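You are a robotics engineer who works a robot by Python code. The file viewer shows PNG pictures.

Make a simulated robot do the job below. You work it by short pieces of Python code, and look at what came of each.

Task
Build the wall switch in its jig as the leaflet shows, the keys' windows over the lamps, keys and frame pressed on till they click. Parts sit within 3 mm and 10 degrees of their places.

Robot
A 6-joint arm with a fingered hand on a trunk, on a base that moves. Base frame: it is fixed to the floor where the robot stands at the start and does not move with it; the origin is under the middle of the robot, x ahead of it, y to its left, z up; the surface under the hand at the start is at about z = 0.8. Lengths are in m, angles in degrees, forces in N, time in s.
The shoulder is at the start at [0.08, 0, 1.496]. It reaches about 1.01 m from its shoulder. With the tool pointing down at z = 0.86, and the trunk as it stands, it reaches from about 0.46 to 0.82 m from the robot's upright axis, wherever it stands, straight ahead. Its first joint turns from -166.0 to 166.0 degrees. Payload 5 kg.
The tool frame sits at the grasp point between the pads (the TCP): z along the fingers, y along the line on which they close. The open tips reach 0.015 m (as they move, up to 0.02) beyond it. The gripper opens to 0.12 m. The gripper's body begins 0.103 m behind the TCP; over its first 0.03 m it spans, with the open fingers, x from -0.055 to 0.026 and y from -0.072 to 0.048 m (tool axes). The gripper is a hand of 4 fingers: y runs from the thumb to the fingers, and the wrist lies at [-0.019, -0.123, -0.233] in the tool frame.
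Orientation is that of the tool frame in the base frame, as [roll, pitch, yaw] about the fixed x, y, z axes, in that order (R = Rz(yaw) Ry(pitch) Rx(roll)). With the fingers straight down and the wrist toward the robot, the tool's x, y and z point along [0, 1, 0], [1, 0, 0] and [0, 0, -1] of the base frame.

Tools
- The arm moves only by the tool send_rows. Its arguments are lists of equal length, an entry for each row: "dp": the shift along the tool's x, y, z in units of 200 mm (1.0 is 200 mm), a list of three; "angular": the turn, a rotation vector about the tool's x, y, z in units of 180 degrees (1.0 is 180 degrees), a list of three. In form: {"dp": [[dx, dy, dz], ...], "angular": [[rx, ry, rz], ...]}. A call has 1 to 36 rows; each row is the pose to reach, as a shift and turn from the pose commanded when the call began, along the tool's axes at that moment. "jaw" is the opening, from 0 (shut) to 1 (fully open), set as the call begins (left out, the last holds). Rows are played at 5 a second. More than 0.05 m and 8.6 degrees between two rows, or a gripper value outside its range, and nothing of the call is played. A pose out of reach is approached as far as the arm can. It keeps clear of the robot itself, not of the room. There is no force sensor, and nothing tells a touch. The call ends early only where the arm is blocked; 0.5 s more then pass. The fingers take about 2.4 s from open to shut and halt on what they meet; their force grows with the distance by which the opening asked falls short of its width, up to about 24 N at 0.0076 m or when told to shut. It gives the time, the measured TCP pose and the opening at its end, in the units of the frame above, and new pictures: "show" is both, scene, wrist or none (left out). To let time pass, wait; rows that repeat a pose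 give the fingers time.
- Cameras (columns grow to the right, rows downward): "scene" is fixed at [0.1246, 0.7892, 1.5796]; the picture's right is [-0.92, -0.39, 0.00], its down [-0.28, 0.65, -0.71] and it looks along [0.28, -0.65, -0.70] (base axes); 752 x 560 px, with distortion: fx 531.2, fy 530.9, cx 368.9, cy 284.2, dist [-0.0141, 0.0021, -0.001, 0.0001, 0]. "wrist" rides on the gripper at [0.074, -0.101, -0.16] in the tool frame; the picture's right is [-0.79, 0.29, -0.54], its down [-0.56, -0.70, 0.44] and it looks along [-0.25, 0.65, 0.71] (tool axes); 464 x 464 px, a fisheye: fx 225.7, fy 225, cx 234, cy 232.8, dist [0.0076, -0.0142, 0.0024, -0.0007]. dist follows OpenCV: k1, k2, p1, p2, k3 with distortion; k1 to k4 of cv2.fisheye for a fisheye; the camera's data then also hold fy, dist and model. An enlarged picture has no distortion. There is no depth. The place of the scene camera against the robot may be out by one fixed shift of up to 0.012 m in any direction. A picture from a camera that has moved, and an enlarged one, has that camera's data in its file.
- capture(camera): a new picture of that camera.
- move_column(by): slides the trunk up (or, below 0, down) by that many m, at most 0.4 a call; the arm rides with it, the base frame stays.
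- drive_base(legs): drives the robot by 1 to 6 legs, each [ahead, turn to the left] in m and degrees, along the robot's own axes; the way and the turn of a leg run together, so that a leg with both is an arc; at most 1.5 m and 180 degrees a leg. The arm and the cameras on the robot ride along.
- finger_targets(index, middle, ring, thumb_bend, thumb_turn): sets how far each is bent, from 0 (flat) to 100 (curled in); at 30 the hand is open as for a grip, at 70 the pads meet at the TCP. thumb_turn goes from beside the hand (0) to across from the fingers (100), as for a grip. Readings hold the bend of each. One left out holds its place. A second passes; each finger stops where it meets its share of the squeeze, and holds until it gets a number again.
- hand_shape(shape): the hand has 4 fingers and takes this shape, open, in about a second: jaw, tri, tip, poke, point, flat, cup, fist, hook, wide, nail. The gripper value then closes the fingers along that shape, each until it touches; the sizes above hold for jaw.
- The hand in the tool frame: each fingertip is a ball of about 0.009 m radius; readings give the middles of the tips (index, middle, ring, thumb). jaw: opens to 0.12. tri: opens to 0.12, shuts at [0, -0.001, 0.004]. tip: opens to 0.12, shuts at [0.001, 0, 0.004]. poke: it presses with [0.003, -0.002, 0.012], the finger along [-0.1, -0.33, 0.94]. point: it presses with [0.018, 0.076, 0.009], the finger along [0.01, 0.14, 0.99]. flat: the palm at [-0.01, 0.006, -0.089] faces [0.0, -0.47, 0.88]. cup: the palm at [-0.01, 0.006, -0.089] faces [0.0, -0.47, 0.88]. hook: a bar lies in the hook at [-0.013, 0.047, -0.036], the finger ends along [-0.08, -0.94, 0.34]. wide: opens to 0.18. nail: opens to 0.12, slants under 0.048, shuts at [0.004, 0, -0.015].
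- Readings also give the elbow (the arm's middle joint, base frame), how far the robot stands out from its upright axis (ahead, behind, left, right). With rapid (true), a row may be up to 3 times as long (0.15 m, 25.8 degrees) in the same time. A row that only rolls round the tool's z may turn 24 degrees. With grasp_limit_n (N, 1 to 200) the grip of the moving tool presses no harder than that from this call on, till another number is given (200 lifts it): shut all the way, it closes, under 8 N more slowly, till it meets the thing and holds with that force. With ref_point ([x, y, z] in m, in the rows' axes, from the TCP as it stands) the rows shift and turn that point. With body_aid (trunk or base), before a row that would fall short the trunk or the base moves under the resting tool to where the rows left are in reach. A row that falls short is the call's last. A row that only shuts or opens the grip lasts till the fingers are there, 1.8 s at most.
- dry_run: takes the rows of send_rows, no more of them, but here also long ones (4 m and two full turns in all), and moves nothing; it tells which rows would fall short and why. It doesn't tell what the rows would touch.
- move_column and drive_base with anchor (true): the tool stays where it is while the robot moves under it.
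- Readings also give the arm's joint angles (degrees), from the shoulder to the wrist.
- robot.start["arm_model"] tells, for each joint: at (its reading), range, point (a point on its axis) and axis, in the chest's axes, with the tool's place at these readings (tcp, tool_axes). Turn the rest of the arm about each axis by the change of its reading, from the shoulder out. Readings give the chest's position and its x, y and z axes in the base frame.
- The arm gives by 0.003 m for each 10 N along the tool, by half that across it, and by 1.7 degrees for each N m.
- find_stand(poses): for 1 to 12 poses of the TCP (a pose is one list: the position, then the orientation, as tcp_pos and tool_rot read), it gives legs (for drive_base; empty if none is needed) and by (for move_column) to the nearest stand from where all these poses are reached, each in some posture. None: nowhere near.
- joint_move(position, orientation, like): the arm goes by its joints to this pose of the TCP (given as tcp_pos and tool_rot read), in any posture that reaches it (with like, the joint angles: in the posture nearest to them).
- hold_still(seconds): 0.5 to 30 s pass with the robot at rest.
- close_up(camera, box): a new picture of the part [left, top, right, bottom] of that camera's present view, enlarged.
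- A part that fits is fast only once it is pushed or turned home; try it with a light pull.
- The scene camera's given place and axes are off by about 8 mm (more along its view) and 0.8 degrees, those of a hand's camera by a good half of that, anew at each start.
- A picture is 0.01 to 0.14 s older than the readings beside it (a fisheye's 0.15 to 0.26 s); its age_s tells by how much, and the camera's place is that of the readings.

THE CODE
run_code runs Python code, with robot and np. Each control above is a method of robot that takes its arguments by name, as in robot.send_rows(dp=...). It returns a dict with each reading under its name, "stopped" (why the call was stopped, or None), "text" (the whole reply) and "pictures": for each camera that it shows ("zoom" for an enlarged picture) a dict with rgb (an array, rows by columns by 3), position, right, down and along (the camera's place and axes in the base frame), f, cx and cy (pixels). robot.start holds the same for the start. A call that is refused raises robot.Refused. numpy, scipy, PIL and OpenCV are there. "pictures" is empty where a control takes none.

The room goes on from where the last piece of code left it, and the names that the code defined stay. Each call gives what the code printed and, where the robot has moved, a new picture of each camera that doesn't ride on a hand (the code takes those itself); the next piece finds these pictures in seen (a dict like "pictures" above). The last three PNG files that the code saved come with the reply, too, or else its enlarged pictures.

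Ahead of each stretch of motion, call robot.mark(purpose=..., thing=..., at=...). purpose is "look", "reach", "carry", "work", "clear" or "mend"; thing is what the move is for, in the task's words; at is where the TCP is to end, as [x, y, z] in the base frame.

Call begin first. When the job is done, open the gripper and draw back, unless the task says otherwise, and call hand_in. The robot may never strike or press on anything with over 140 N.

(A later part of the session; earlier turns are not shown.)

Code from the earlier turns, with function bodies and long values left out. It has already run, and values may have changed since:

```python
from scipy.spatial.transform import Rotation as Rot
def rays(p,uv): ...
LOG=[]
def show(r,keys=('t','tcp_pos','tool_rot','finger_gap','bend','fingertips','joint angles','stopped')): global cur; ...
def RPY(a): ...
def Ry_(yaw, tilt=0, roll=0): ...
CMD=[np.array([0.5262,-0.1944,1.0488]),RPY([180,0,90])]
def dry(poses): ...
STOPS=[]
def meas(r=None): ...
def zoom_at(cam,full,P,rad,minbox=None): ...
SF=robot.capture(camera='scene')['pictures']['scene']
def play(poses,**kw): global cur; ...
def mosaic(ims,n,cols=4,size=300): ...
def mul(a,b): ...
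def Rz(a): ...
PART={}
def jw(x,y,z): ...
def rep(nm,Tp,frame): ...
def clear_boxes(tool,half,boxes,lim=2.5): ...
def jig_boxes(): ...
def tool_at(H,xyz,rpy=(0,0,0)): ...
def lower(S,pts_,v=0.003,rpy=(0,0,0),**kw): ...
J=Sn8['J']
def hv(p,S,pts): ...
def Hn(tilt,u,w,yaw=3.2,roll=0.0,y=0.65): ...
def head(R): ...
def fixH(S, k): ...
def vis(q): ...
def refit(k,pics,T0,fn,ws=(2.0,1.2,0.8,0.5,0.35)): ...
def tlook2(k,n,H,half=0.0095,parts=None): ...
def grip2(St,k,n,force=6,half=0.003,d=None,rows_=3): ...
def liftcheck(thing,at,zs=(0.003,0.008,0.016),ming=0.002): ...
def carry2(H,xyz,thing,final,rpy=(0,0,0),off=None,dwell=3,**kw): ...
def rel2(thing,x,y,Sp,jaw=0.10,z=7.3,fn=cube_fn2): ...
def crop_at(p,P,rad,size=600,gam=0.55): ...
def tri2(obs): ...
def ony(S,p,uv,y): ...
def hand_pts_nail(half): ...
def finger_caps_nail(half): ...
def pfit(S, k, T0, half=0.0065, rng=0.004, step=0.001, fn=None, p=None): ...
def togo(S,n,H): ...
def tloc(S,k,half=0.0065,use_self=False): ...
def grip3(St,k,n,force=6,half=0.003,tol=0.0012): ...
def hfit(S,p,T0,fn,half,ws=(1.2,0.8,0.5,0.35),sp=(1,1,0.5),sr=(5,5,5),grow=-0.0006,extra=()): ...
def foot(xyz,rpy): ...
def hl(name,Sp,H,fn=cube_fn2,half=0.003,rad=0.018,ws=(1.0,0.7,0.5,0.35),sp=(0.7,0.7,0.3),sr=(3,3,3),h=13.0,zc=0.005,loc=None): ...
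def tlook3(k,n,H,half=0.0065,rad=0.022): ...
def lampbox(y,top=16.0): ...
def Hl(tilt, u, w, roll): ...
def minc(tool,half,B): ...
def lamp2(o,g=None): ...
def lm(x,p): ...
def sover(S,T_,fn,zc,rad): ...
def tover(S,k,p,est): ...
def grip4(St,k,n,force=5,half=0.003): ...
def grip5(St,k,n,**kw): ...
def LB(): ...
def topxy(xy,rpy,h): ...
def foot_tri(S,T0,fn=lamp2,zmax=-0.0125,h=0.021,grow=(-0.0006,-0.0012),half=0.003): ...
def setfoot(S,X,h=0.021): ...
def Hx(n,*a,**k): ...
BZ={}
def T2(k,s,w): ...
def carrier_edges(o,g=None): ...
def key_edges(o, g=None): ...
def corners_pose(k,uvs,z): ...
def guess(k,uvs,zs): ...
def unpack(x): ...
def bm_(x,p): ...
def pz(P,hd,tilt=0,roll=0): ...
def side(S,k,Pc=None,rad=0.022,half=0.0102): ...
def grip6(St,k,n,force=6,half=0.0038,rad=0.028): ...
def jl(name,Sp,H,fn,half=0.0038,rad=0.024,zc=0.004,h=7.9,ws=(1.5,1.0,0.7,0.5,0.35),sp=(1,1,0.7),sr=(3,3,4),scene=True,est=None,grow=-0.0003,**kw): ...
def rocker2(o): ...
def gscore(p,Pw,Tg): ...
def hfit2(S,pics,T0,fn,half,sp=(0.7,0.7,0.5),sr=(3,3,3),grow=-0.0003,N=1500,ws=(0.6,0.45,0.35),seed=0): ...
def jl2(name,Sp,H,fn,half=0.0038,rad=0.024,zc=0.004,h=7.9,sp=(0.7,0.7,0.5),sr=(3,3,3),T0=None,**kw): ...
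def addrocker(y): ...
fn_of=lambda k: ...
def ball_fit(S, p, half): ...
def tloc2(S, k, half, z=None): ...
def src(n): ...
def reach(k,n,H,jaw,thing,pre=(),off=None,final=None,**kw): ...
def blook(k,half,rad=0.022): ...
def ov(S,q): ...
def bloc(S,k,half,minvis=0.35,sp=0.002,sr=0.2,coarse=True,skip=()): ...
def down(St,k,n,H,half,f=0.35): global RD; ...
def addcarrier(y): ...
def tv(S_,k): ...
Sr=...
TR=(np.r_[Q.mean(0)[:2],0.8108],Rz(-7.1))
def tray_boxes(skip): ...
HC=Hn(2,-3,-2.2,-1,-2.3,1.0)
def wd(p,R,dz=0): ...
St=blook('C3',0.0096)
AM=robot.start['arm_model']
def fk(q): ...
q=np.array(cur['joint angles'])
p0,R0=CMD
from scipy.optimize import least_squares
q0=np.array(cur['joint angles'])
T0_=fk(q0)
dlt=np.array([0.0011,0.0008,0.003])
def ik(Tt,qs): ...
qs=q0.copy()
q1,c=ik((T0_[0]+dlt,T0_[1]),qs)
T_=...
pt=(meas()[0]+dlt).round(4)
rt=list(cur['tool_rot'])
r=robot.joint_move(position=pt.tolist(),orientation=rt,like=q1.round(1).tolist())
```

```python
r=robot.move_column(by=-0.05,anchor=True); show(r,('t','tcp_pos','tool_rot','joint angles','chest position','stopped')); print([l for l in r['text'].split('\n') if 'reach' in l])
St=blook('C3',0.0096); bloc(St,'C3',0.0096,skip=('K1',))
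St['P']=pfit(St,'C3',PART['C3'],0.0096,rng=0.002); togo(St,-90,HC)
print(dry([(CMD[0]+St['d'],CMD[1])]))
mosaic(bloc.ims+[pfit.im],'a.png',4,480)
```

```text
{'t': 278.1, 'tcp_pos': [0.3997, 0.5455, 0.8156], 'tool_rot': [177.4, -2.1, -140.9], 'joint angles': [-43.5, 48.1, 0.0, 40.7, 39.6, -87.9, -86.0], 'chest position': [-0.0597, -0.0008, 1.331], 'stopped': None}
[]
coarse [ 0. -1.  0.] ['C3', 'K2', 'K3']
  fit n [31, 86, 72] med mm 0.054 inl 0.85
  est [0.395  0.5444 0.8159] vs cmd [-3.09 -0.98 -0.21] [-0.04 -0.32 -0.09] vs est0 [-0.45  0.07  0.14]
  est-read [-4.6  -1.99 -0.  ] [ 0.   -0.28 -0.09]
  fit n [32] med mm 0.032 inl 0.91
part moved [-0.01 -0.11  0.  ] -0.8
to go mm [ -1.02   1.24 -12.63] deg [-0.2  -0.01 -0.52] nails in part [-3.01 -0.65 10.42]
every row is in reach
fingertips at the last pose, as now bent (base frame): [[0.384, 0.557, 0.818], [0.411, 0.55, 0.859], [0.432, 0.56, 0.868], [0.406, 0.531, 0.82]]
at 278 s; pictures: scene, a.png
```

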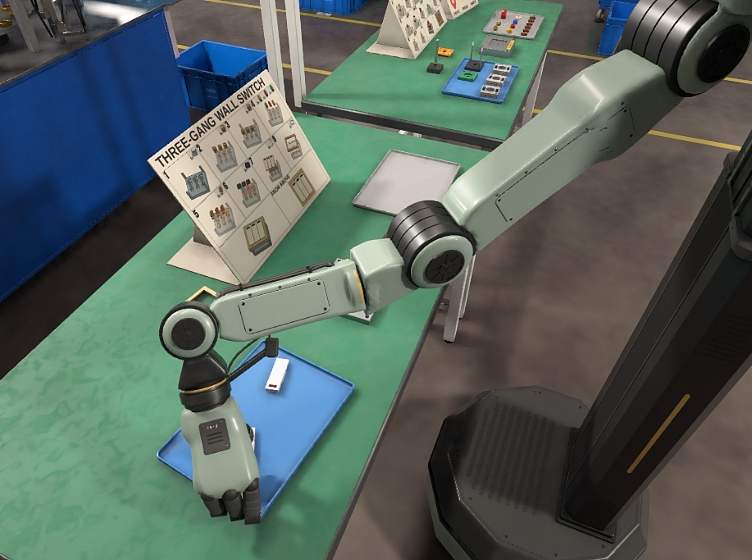

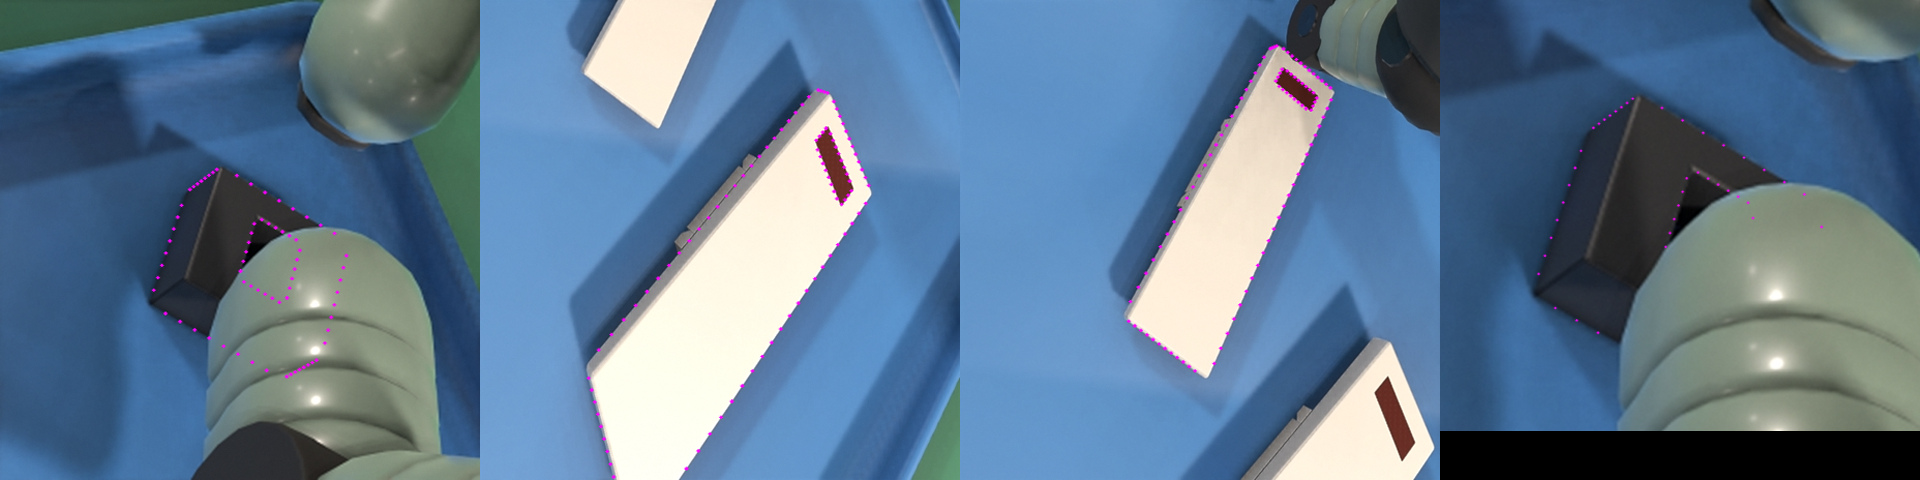

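```python
robot.mark(purpose='reach',thing='carrier',at=(CMD[0]+St['d']).round(4).tolist())
down.skip=('K1',)
St['d']=St['d']+[0,0,-0.0003]
St2=down(St,'C3',-90,HC,0.0096,f=0.4); print(cur['chest position'],cur['joint angles'])
print(clear_boxes(St2['est'],0.0096,tray_boxes('C3'),lim=4))
```

```text
t 279.3 tcp [0.3974 0.5467 0.8027] rot [177.3, -2.1, -141.0] err mm [ 0.3  0.1 -0.5] deg [ 0.   0.  -0.1] gap 0.0146 tips [[0.0037, 0.0166, -0.0137], [0.003, -0.0172, -0.0173]] stopped None
  fit n [35, 53, 40] med mm 0.103 inl 0.78
  est [0.394  0.5461 0.802 ] vs cmd [-3.12 -0.53 -1.18] [ 0.11 -1.52 -1.03] vs est0 [ 1.28  0.8  -0.43]
  est-read [-3.32 -1.19 -0.43] [ 0.18 -1.5  -0.98]
  fit n [34] med mm 0.038 inl 0.95
part moved [-0.01 -0.02  0.  ] -0.9
to go mm [ 0.03 -0.36  1.27] deg [-0.36  1.2   0.25] nails in part [-2.92  1.36 -3.54]
[-0.0598, -0.0009, 1.331] [-43.6, 48.6, 0.0, 37.5, 39.7, -85.7, -87.6]
{'rimx-': (-0.9, 'idx2'), 'rimy+': (-0.9, 'idx2'), 'K3': (0.1, 'tdisc'), 'floor': (2.7, 'inail')}
at 279 s; pictures: scene, a.png
```

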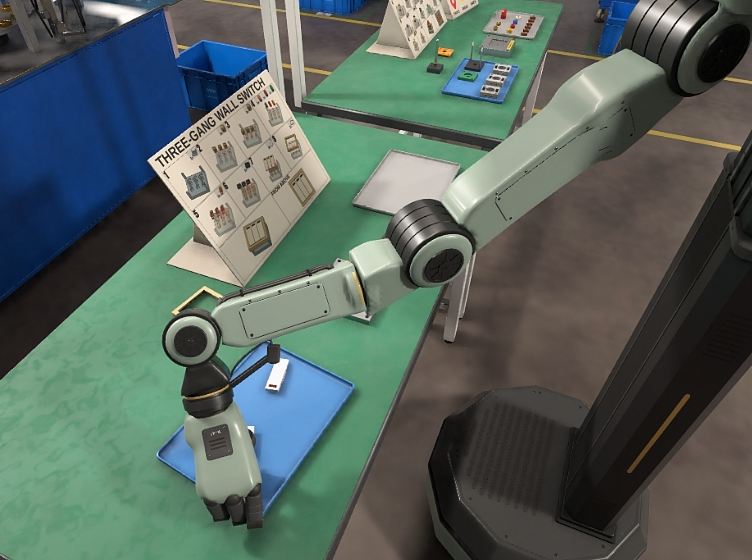

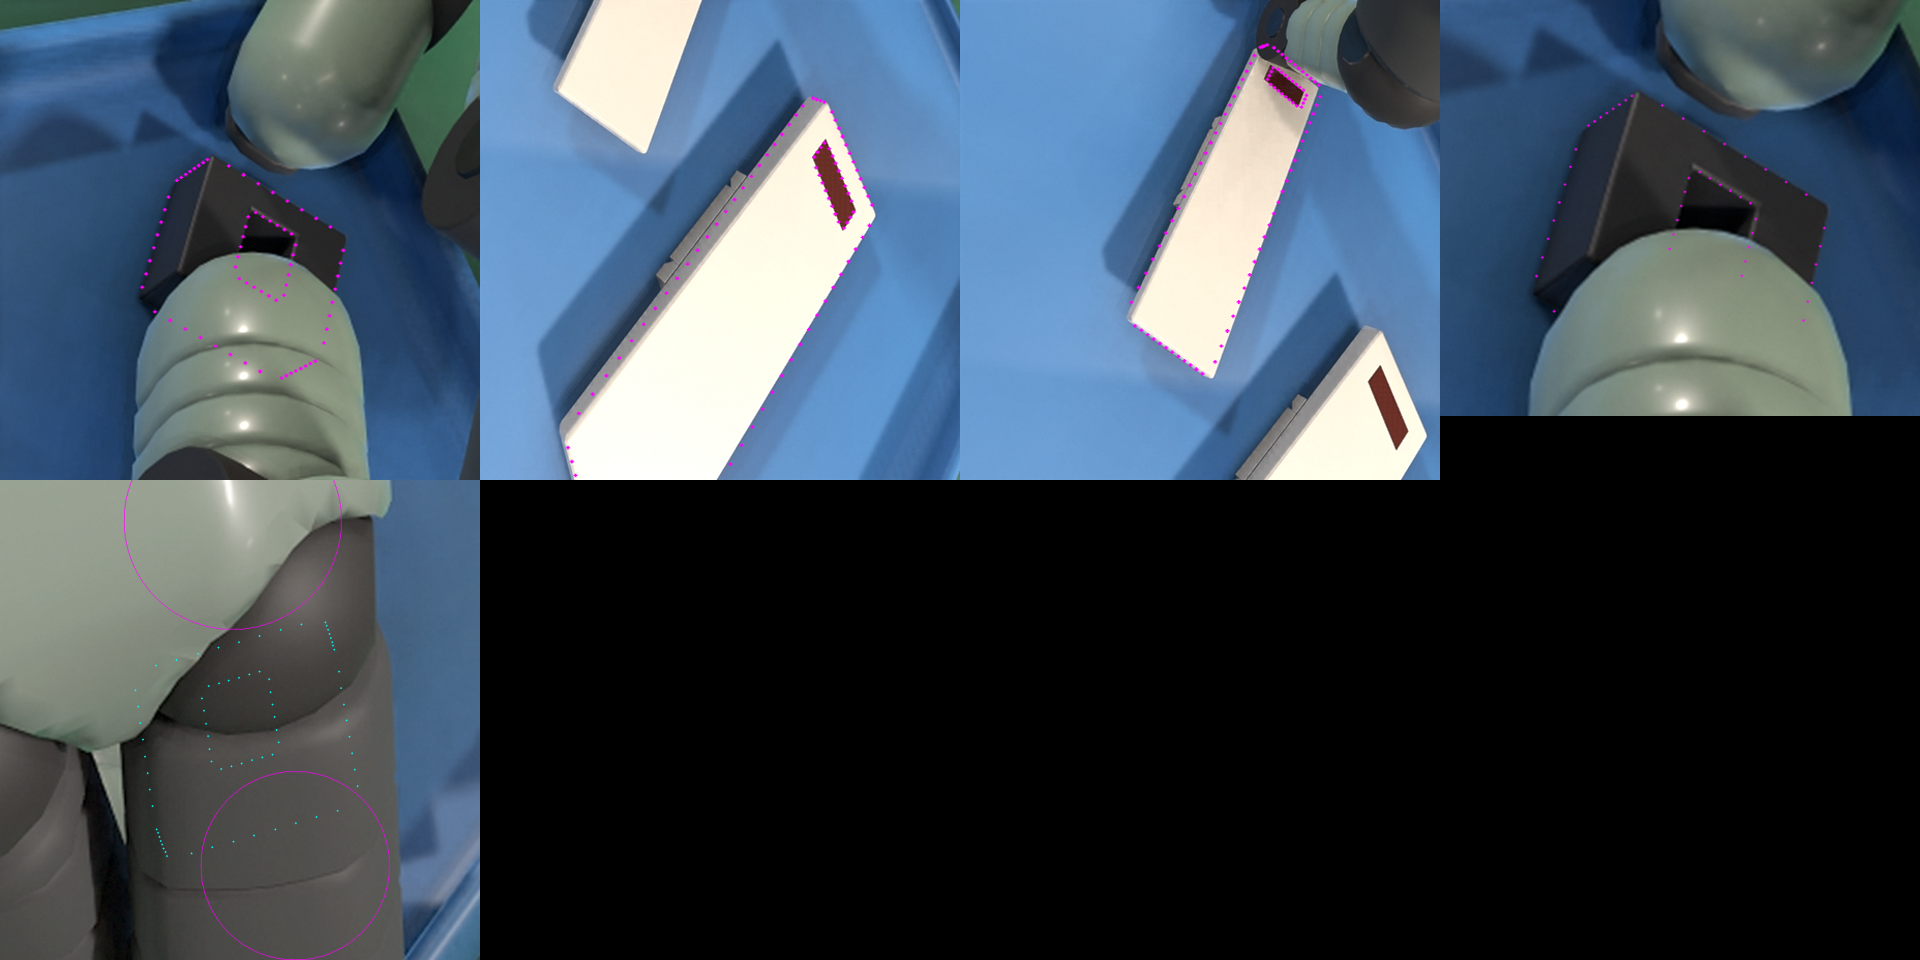

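```python
St2['est0']=(St['est'][0]+St['d'],St['est'][1])
bloc(St2,'C3',0.0096,skip=('K1',),sp=0.001,sr=0.1)
St2['P']=pfit(St2,'C3',PART['C3'],0.0096,rng=0.002); togo(St2,-90,HC)
print(clear_boxes(St2['est'],0.0096,tray_boxes('C3'),lim=4))
mosaic(bloc.ims+[pfit.im],'a.png',4,480)
```

```text
coarse [ 0.  -0.5  0. ] ['C3', 'K2', 'K3']
  fit n [35, 81, 19] med mm 0.068 inl 0.85
  est [0.394  0.5451 0.8031] vs cmd [-3.08 -1.57 -0.04] [-0.13 -0.17 -0.11] vs est0 [ 0.02 -0.09  0.16]
  est-read [-3.28 -2.23  0.7 ] [-0.07 -0.15 -0.06]
  fit n [36] med mm 0.057 inl 0.95
part moved [-0.01 -0.01  0.  ] -0.9
to go mm [-0.01  0.69  0.14] deg [-0.12 -0.15 -0.68] nails in part [-3.42  0.4  -2.33]
{'rimx-': (0.7, 'idx2'), 'rimy+': (0.9, 'idx2'), 'K3': (0.6, 'tdisc'), 'floor': (3.9, 'inail')}
at 279 s; pictures: a.png
```

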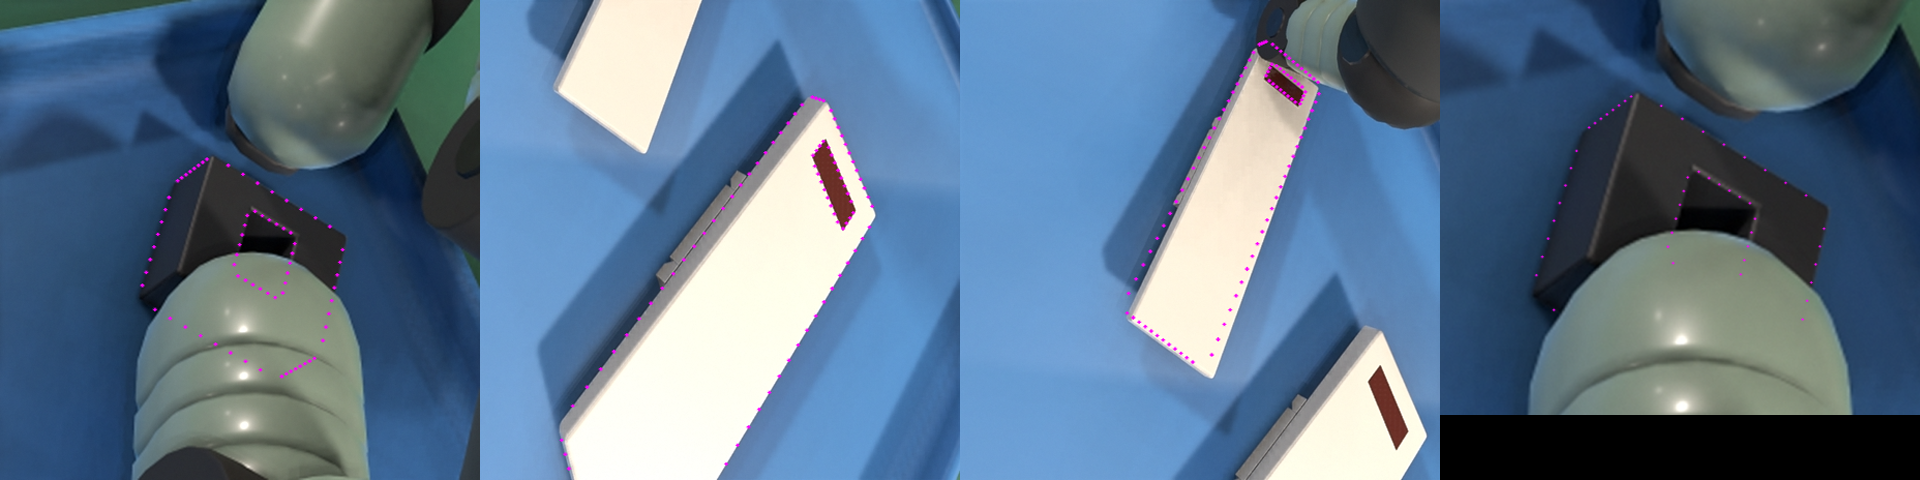

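```python
St2['d']=np.zeros(3); St2['dR']=Rot.identity()
Sg=grip6(St2,'C3',-90,force=6,half=0.0072,rad=0.024)
Hc=mul(Sg['H'],(np.zeros(3),Rz(90))); rep('carrier in tool',Hc,(np.zeros(3),Rot.identity()))
print(head(tool_at(Hc,(0,24,23.9))[1]),clear_boxes(tool_at(Hc,(0,24,23.9)),0.0074,jig_boxes()))
```

```text
t 280.4 tcp [0.3974 0.5468 0.8027] rot [177.3, -2.1, -141.0] err mm [ 0.3  0.2 -0.5] deg [ 0.   0.  -0.1] gap 0.009 tips [[0.0053, 0.0142, -0.015], [0.0025, -0.0151, -0.0168]] stopped None
[74.0, 96.0, 98.0, 48.0, 100.0]
  fit n [33] med mm 0.05 inl 0.94
part moved [0.28 0.51 0.  ] 2.6
in tool [-0.07 -0.25 -8.48] [177.4   1.9 177. ]
nails in part [-3.94  0.36 -2.33]
carrier in tool [-0.07 -0.25 -8.48] [178.1  -2.6  87.1]
88.3 {}
at 280 s; pictures: scene, a.png
```

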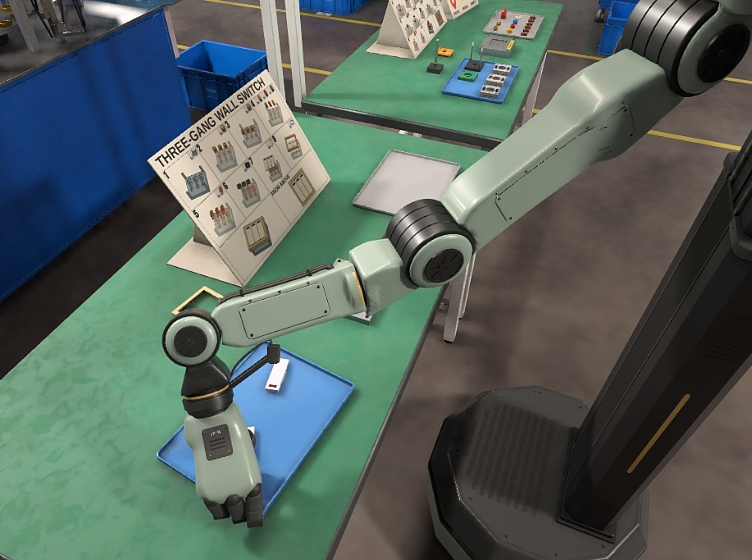

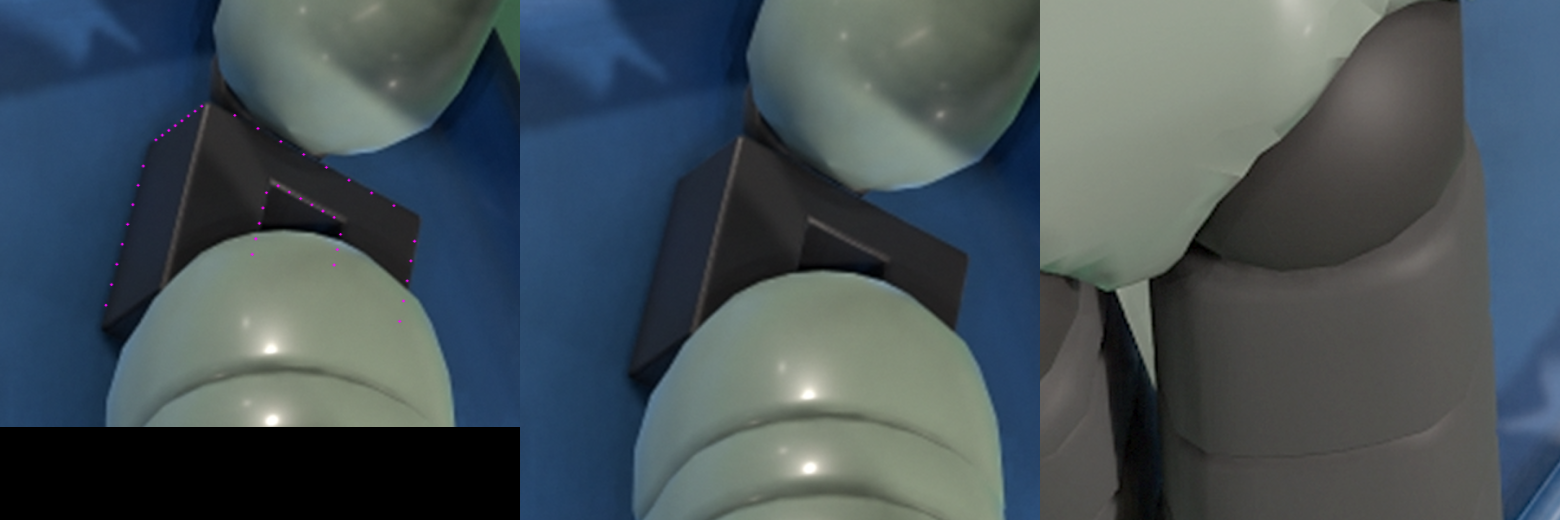

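```python
Hc=(np.array([0.0001,-0.0005,-0.0088]),Hc[1])
OFF91=np.array([-0.0011,-0.0006,-0.0012])
ok=liftcheck('carrier',tool_at(Hc,(0,24,23.9))[0]-OFF91); print(ok)
if ok:
    carry2(Hc,(0,24,36.5),'carrier',(0,24,23.9),off=OFF91,up0=0.02,up1=0.02)
    print(cur['joint angles'],cur['chest position'])
    Sa=jl2('hover C3',Sr,Hc,carrier_edges,half=0.0072,rad=0.022,zc=0.004,h=7.8)
```

```text
t 281.6 tcp [0.397  0.5476 0.8185] rot [177.3, -2.1, -141.0] err mm [-0.1  1.  -0.7] deg [ 0.   0.  -0.1] gap 0.0088 tips [[0.0053, 0.0142, -0.015], [0.0028, -0.0155, -0.0166]] stopped None
True
27 rows
t 287.1 tcp [0.4386 0.1228 0.8436] rot [177.5, -1.9, 88.7] err mm [ 0.1 -1.2 -0.9] deg [-0.14 -0.01  0.35] gap 0.0088 tips [[0.0052, 0.0143, -0.0139], [0.0032, -0.0149, -0.0163]] stopped None
[-19.2, -6.3, 0.0, 128.5, -11.6, -84.3, 18.5] [-0.0598, -0.0011, 1.331]
  fit n [43, 4, 175, 55, 88, 89] med mm 0.037 inl 0.93
  vs cmd [-1.55 -1.73 -1.11] [-0.34  0.09  0.19] vs read [-1.28 -0.12 -0.29] [-0.23  0.06 -0.08]
  base in jig [0.25 0.09 0.12] [-0.  -0.   0.1]
nails at [ 0.18 26.65 33.86]
  fit n [30, 42] med mm 0.075 inl 0.86
part [ 0.2  23.38 37.24] [-1.6  4.5 -2.6]
in tool [ 0.64  0.12 -9.47] [176.7  -6.9  90. ]
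bottom [-0.42 23.19 29.47]
at 287 s; pictures: scene, a.png
```

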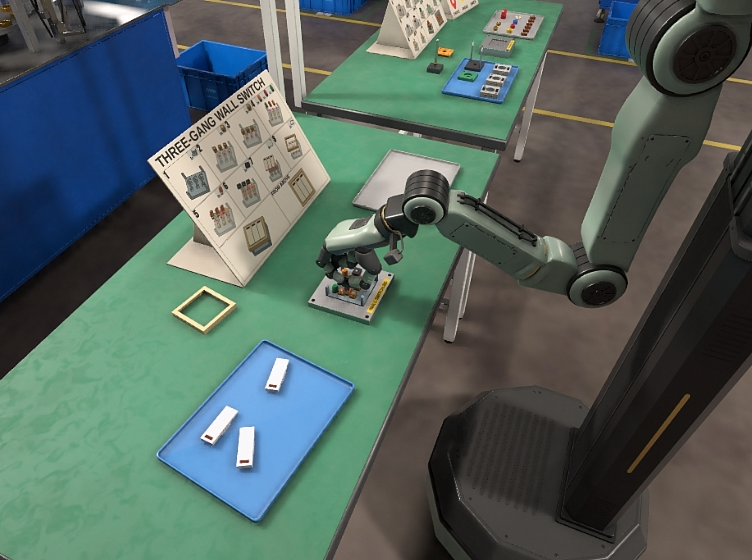

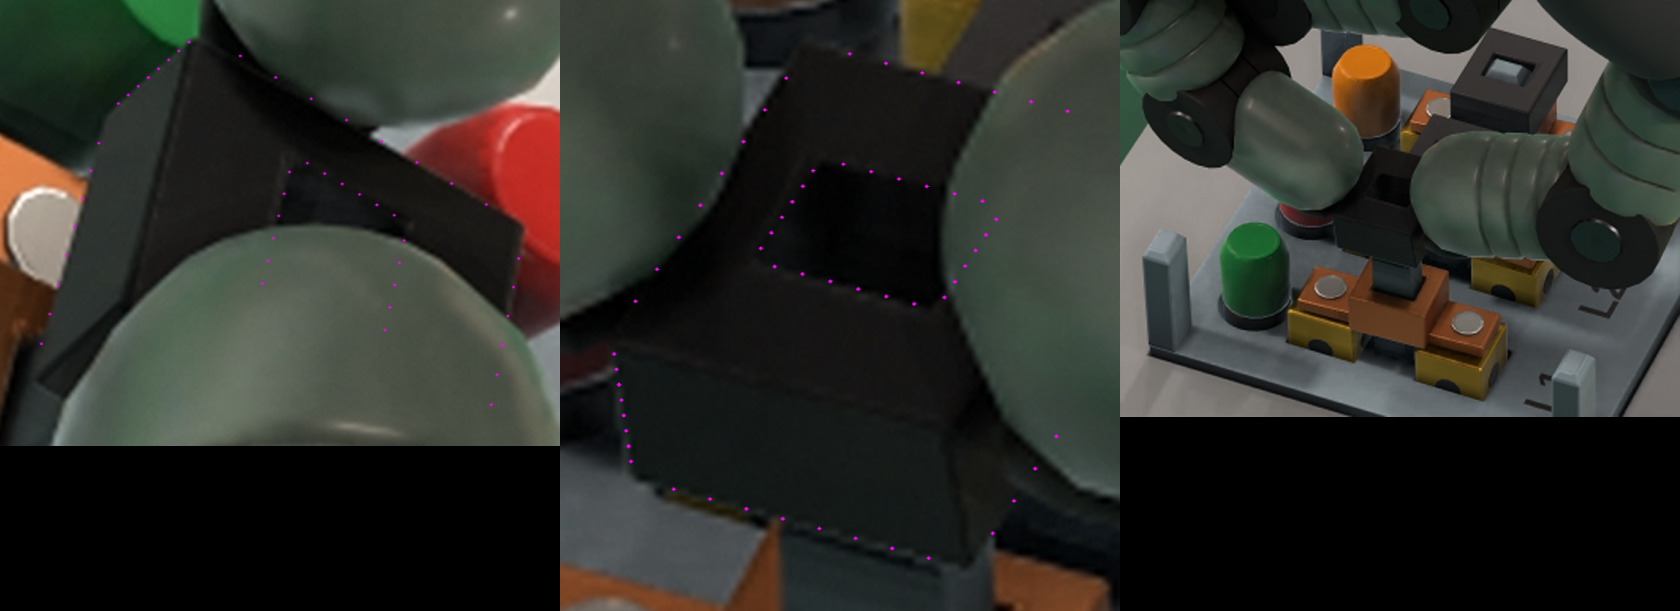

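```python
for rp in((0,0,0),(-0.5,1.5,-0.7),(-0.5,2.5,-0.7)):
    print(rp,clear_boxes(tool_at(Sa['H'],(0,24,24.2),rp),0.0074,jig_boxes()),clear_boxes(tool_at(Sa['H'],(0,24,24.2),rp),0.0096,jig_boxes()))
rp=(-0.5,1.5,-0.7)
if min([v[0] for v in clear_boxes(tool_at(Sa['H'],(0,24,24.2),rp),0.0096,jig_boxes()).values()]+[9])>0.2:
    r=lower(Sa,[(0.1,24,34.0),(0.1,24,30.5),(0,24,24.3)],v=0.004,rpy=rp)
    print(cur['chest position'])
    Sb=jl2('down C3',Sa,Sa['H'],carrier_edges,half=0.0072,rad=0.022,zc=0.004,h=7.8)
```

```text
(0, 0, 0) {'post5': (1.5, 'tdisc')} {'post5': (2.1, 'tdisc')}
(-0.5, 1.5, -0.7) {'post5': (2.3, 'tdisc')} {}
(-0.5, 2.5, -0.7) {} {}
t 288.4 tcp [0.4378 0.1237 0.8304] rot [174.3, -3.2, 90.4] err mm [-1.  -1.1 -1.2] deg [ 0.1  -0.18  0.08] gap 0.0087 tips [[0.0052, 0.0143, -0.0139], [0.0032, -0.0149, -0.0163]] stopped None
[-0.0599, -0.0012, 1.331]
  fit n [34, 3, 165, 55, 71, 74] med mm 0.036 inl 0.93
  vs cmd [-1.22 -0.91 -0.45] [-0.07 -0.04  0.08] vs read [-0.94 -0.42  0.57] [-0.23  0.1   0.  ]
  base in jig [0.33 0.1  0.12] [-0.  -0.   0.1]
nails at [ 0.32 28.1  21.65]
  fit n [35, 44] med mm 0.073 inl 0.87
part [ 0.3  24.8  24.57] [-5.6  3.2  0.1]
in tool [ 0.66  0.13 -9.07] [171.5  -8.8  89.2]
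bottom [-0.14 24.04 16.82]
at 288 s; pictures: scene, a.png
```

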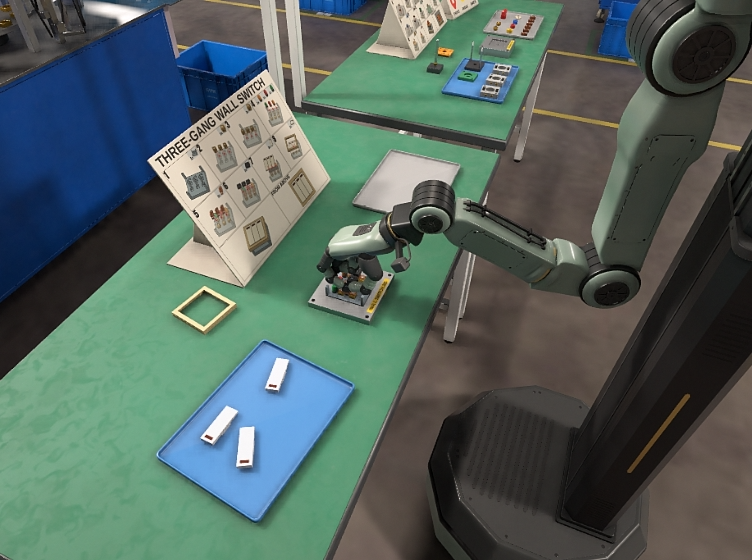

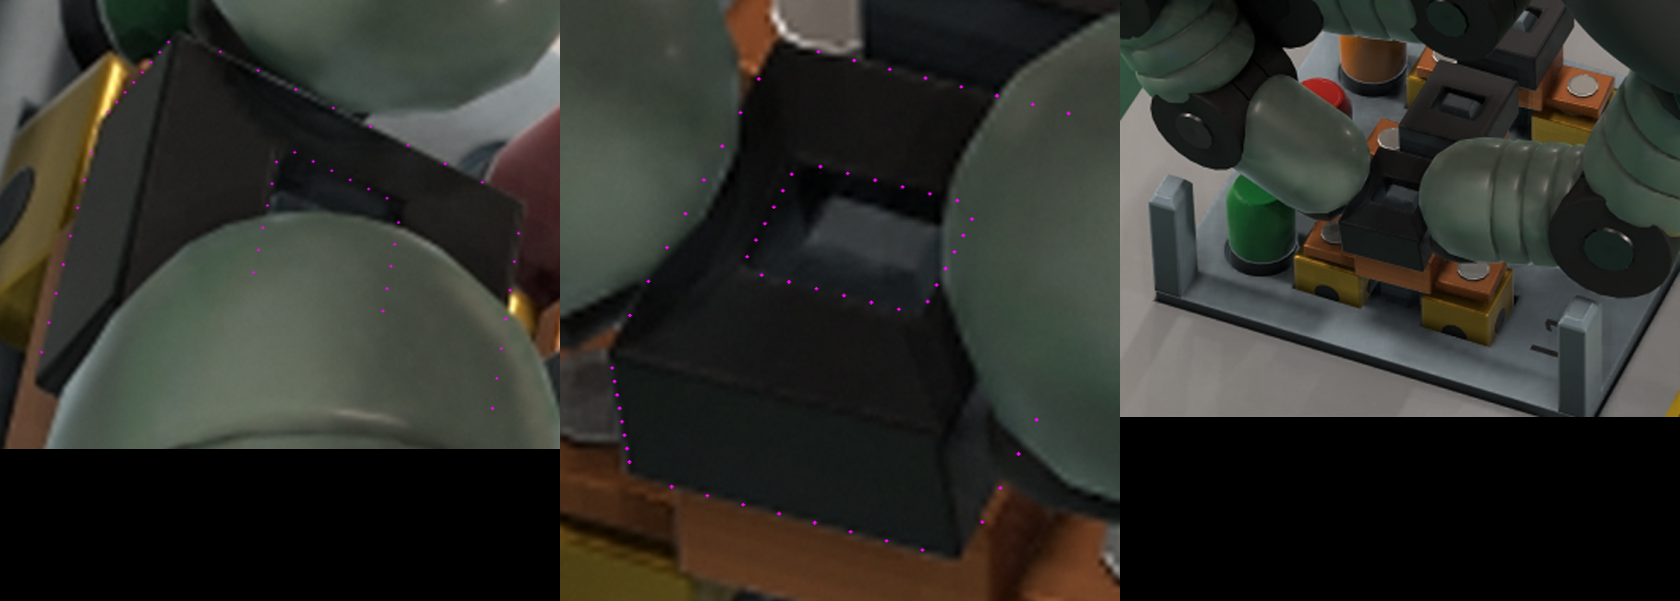

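```python
robot.mark(purpose='clear',thing='carrier',at=CMD[0].round(4).tolist())
r=play([(CMD[0],CMD[1])],jaw=0.115)
Sr=jl2('released C3',Sb,Sb['H'],carrier_edges,half=0.0096,rad=0.022,zc=0.004,h=7.8,T0=(jw(0,24,23.8),J[1]),sp=(0.4,0.4,0.7))
addcarrier(24)
for k in ['K1','K2','K3']:
    z=zoom_at('scene',SF,PART[k][0],0.045,30); BZ[k]=z; print(k,end=' '); PART[k]=refit(k,[z],PART[k],fn_of(k),ws=(3,2,1.2,0.8,0.5,0.35)); print(PART[k][0],PART[k][1].as_euler('xyz',degrees=True))
mosaic(refit.ims,'b.png',1,700)
```

```text
t 289.7 tcp [0.438  0.1241 0.8302] rot [174.3, -3.2, 90.4] err mm [-0.8 -0.7 -1.4] deg [ 0.1  -0.18  0.08] gap 0.0147 tips [[0.0052, 0.0169, -0.0152], [0.0033, -0.0173, -0.0178]] stopped None
  fit n [41, 4, 162, 57, 84, 71] med mm 0.039 inl 0.92
  vs cmd [-1.06 -0.52 -0.75] [-0.1  -0.01  0.09] vs read [-1.01 -0.39  0.44] [-0.25  0.13  0.01]
  base in jig [0.3  0.23 0.21] [0.  0.  0.1]
nails at [ 0.54 28.36 21.26]
  fit n [33, 47] med mm 0.047 inl 0.9
part [ 0.26 24.17 23.75] [-0.7  0.7 -0.8]
in tool [-0.25 -0.15 -8.72] [176.3  -6.3  89.9]
bottom [ 0.16 24.08 15.95]
K1   fit n [93] med mm 0.032 inl 0.97
moved mm [-0.02  0.04] deg 0.0
[0.4692 0.3425 0.8081] [  0.       0.     103.4077]
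K2   fit n [94] med mm 0.018 inl 0.98
moved mm [0.04 0.01] deg 0.1
[0.5047 0.4654 0.8081] [ 0.     0.    87.427]
K3   fit n [91] med mm 0.034 inl 0.93
moved mm [ 1.14 -1.23] deg 0.8
[0.4455 0.481  0.8081] [  0.       0.     118.5941]
at 290 s; pictures: scene, a.png, b.png
```

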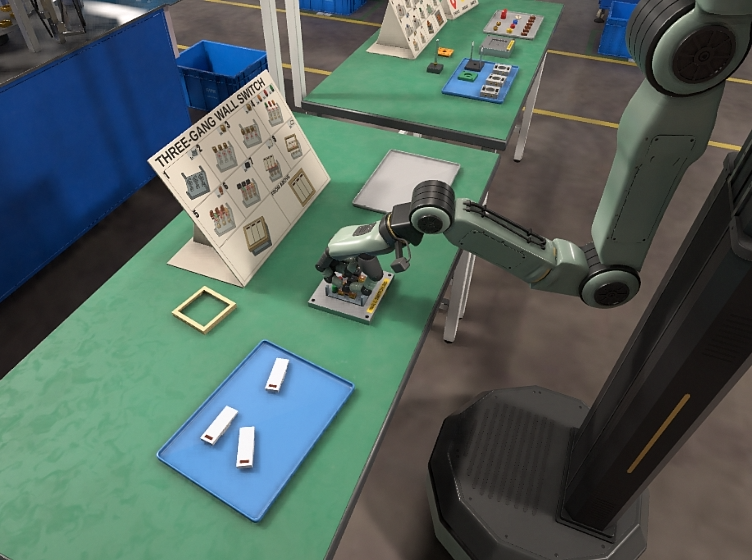

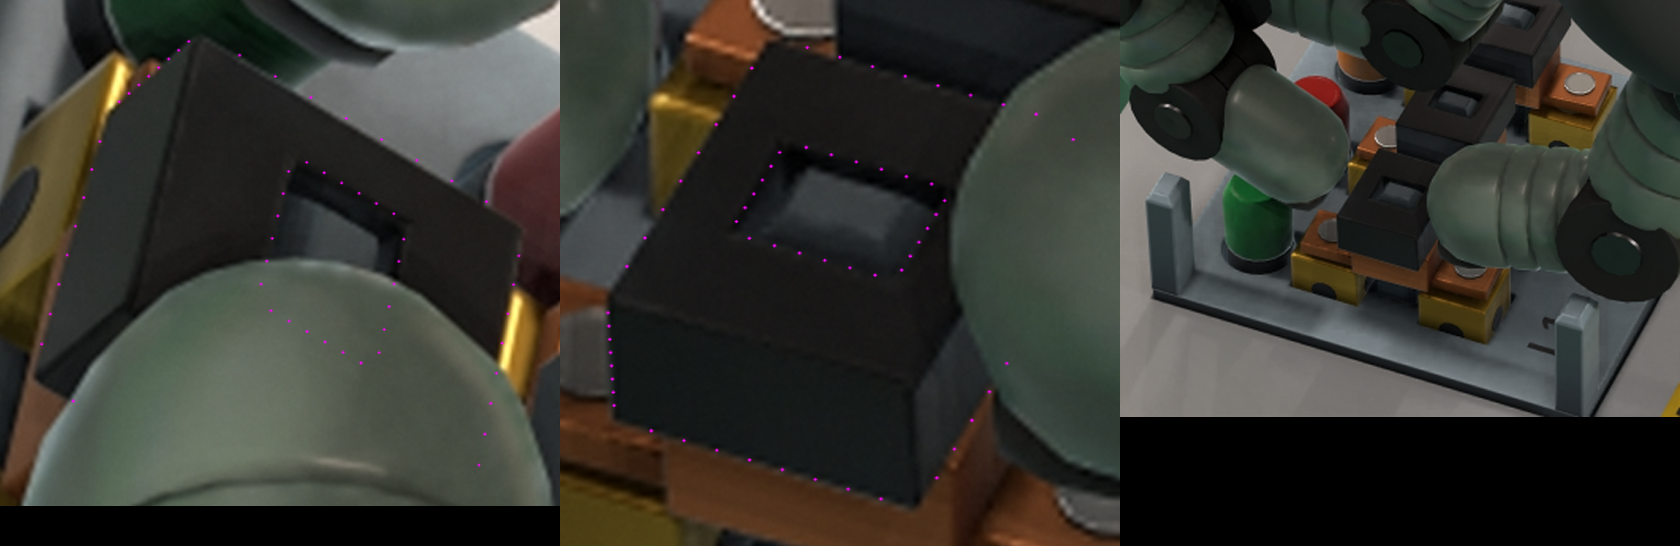

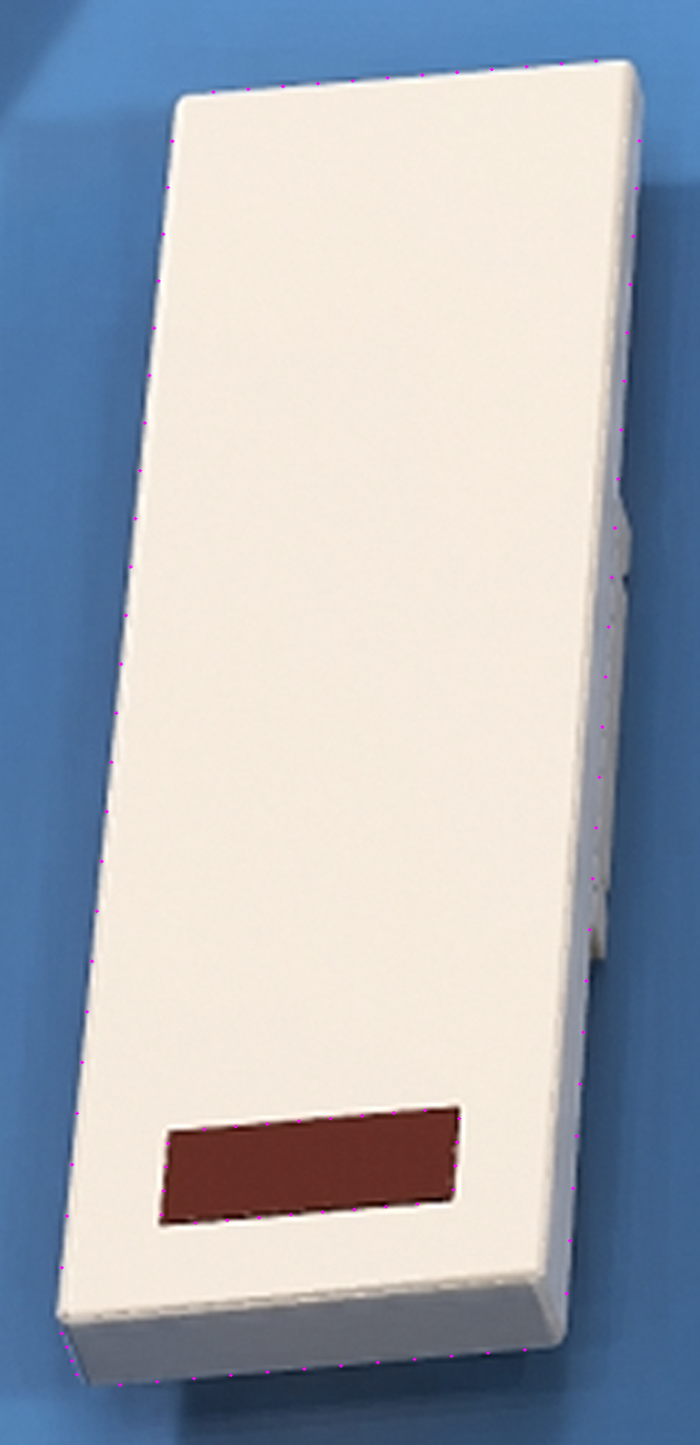

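```python
seenv=set()
for l in LOG:
    key_=(l.get('shape'),round(l['finger_gap'],2))
    if key_ not in seenv and 'fingertips' in l:
        seenv.add(key_); print(l['t'],l.get('shape'),l['finger_gap'],l['fingertips'],l['bend'])
print(robot.start['finger_gap'],robot.start['fingertips'])
ims=[]
for S_ in STOPS[-22:]:
    if S_['name']=='look C2' and 'K3' in S_['z']:
        ims.append(crop_at(S_['z']['K3'],np.array([0.4444,0.4822,0.806]),0.024,900,1.3)[0])
ims.append(crop_at(BZ['K2'],PART['K2'][0],0.024,900,1.0)[0])
mosaic(ims[-2:],'a.png',2,900)
```

```text
0.9 nail 0.1162 [[0.0002, 0.0643, 0.0054], [-0.0123, -0.0039, -0.0496], [-0.0324, -0.0087, -0.0629], [-0.0001, -0.0697, 0.0015]] [32.0, 90.0, 94.0, 30.0, 97.0]
2.5 nail 0.0343 [[0.0041, 0.0234, -0.0155], [-0.0128, -0.0042, -0.0547], [-0.0328, -0.0091, -0.0649], [0.0034, -0.029, -0.0163]] [71.0, 93.0, 95.0, 47.0, 100.0]
3.7 tip 0.1094 [[0.0003, 0.0664, 0.0041], [-0.012, -0.0037, -0.0559], [-0.0328, -0.0091, -0.0649], [0.0008, -0.0681, 0.0029]] [31.0, 93.0, 95.0, 34.0, 97.0]
6.4 tip 0.0215 [[0.0005, 0.0197, 0.005], [-0.0116, -0.0042, -0.0549], [-0.0328, -0.0091, -0.0649], [-0.0003, -0.0218, 0.004]] [62.0, 93.0, 95.0, 64.0, 100.0]
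11.3 tip 0.0104 [[0.0021, 0.0132, 0.0052], [-0.0121, -0.0034, -0.0625], [-0.0339, -0.0084, -0.0712], [-0.0003, -0.0128, 0.0031]] [66.0, 96.0, 98.0, 67.0, 100.0]
60.2 nail 0.1088 [[-0.0001, 0.0664, 0.0036], [-0.012, -0.0034, -0.0557], [-0.0331, -0.0081, -0.0662], [-0.0003, -0.068, 0.0028]] [31.0, 93.0, 95.0, 34.0, 98.0]
64.1 nail 0.0208 [[0.0042, 0.0186, -0.015], [-0.0123, -0.0032, -0.0549], [-0.0331, -0.0081, -0.0662], [0.0026, -0.0193, -0.0172]] [72.0, 93.0, 95.0, 48.0, 100.0]
66.2 nail 0.0123 [[0.0053, 0.0163, -0.0145], [-0.0115, -0.0052, -0.0559], [-0.033, -0.0076, -0.0646], [0.0032, -0.0174, -0.0159]] [73.0, 93.0, 95.0, 48.0, 100.0]
67.5 nail 0.0036 [[0.006, 0.0097, -0.0144], [-0.0108, -0.0039, -0.0621], [-0.033, -0.0084, -0.0721], [0.0032, -0.0135, -0.0162]] [75.0, 97.0, 99.0, 48.0, 100.0]
0.1194 [[0.008, 0.0676, 0.0044], [-0.0143, 0.0683, 0.0046], [-0.0368, 0.0697, 0.0003], [0.0001, -0.0685, 0.0017]]
at 290 s; pictures: a.png
```

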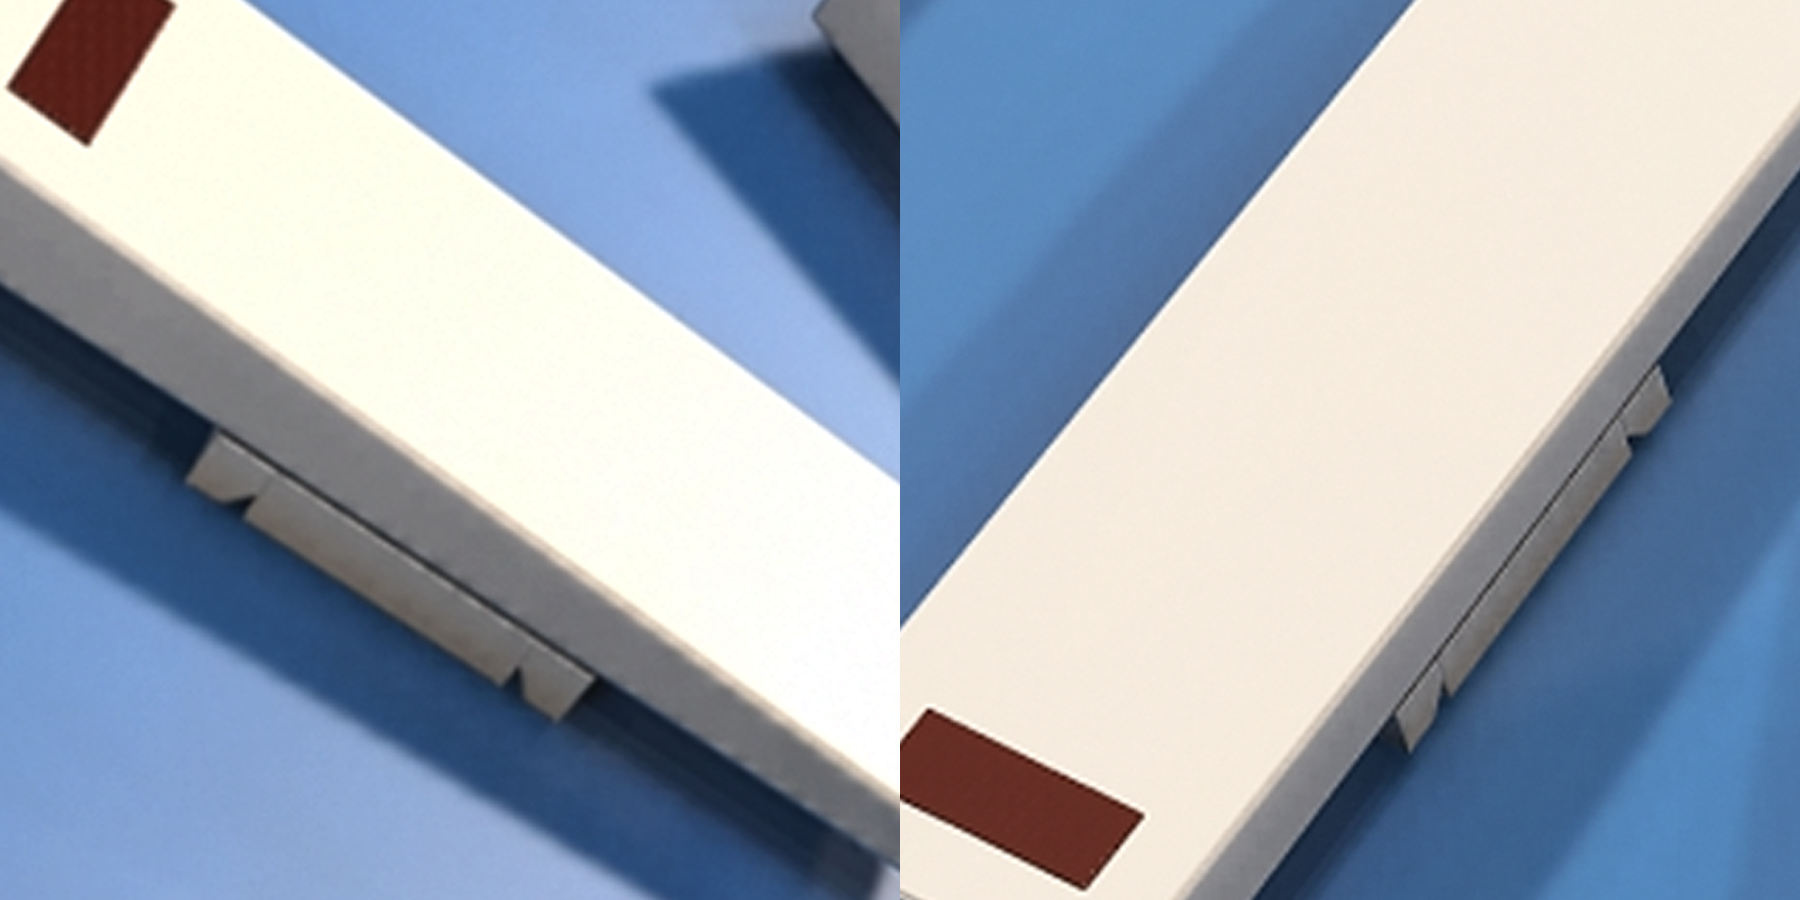

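```python
for k in ['K1','K2','K3']:
    print(k,[(TR[1].inv().apply(PART[k][0]+PART[k][1].apply([x,0,0])-TR[0])*1000).round(1).tolist() for x in(-0.0339,0.0339)])
up=(CMD[0]+[0,0,0.03],CMD[1])
for y in(-24,0,24):
    print(y,dry([up,(jw(0,y,50),Ry_(45)),(jw(0,y,50),Ry_(1)),(jw(0,y,21),Ry_(1))]).split('\n')[0])
qs=np.array(cur['joint angles']); ch=np.array(cur['chest position'])
for h in(90,60,30,1,-10):
    qs,c=ik((jw(0,0,21)-ch,Ry_(h)),qs); print(h,qs.round(0),round(c,3))
# skirt position on the key
S_=[s for s in STOPS if s['name']=='look C2'][-1]; Z=S_['z']['K3']; K3old=(np.array([0.4444,0.4822,0.8081]),Rz(117.8))
im,f,g=crop_at(Z,np.array([0.4444,0.4822,0.806]),0.024,900,1.3)
for uv_ in [(186,484),(218,428),(254,496),(246,518),(503,686),(520,664),(556,722),(596,680)]:
    o,d=rays(Z,g(uv_)[None]); o=K3old[1].inv().apply(o-K3old[0]); d=K3old[1].inv().apply(d[0]); t=(0.0112-o[1])/d[1]; print(uv_,((o+t*d)*1000).round(1))
```

```text
K1 [[41.3, -114.4, -2.7], [17.6, -50.9, -2.7]]
K2 [[52.1, 9.8, -2.7], [46.7, 77.4, -2.7]]
K3 [[8.6, 24.2, -2.7], [-31.0, 79.3, -2.7]]
-24 would fall short: row 3, 4 (row 3: joint 5 at its end (1 is at the shoulder); short by 0.002 m and 30.0 degrees; the last pose is in reach with the trunk moved by 0.1 m; with body_aid the robot looks for a place from which the rows are in reach)
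0 would fall short: row 3, 4 (row 3: joint 5 at its end (1 is at the shoulder); short by 0.002 m and 33.0 degrees; the last pose is in reach with the trunk moved by 0.15 m; with body_aid the robot looks for a place from which the rows are in reach)
24 would fall short: row 3, 4 (row 3: joint 5 at its end (1 is at the shoulder); short by 0.001 m and 36.0 degrees; the last pose is in reach with the trunk moved by 0.15 m; with body_aid the robot looks for a place from which the rows are in reach)
90 [-15.  -6.   0. 128.  -9. -86.  13.] 0.0
60 [-26.  -2.   0. 124. -30. -98.  45.] 0.0
30 [ -30.    6.    0.  115.  -41. -114.   71.] 0.0
1 [ -29.   14.    0.  104.  -43. -129.   94.] 0.0
-10 [ -28.   17.    0.  100.  -41. -134.  104.] 0.0
(186, 484) [11.2 11.2 -4.6]
(218, 428) [11.5 11.2 -0.3]
(254, 496) [ 8.  11.2 -2.8]
(246, 518) [ 7.7 11.2 -4.3]
(503, 686) [-8.3 11.2 -4.4]
(520, 664) [-8.2 11.2 -2.5]
(556, 722) [-11.7  11.2  -4.5]
(596, 680) [-11.9  11.2  -0.6]
at 290 s; pictures: scene
```

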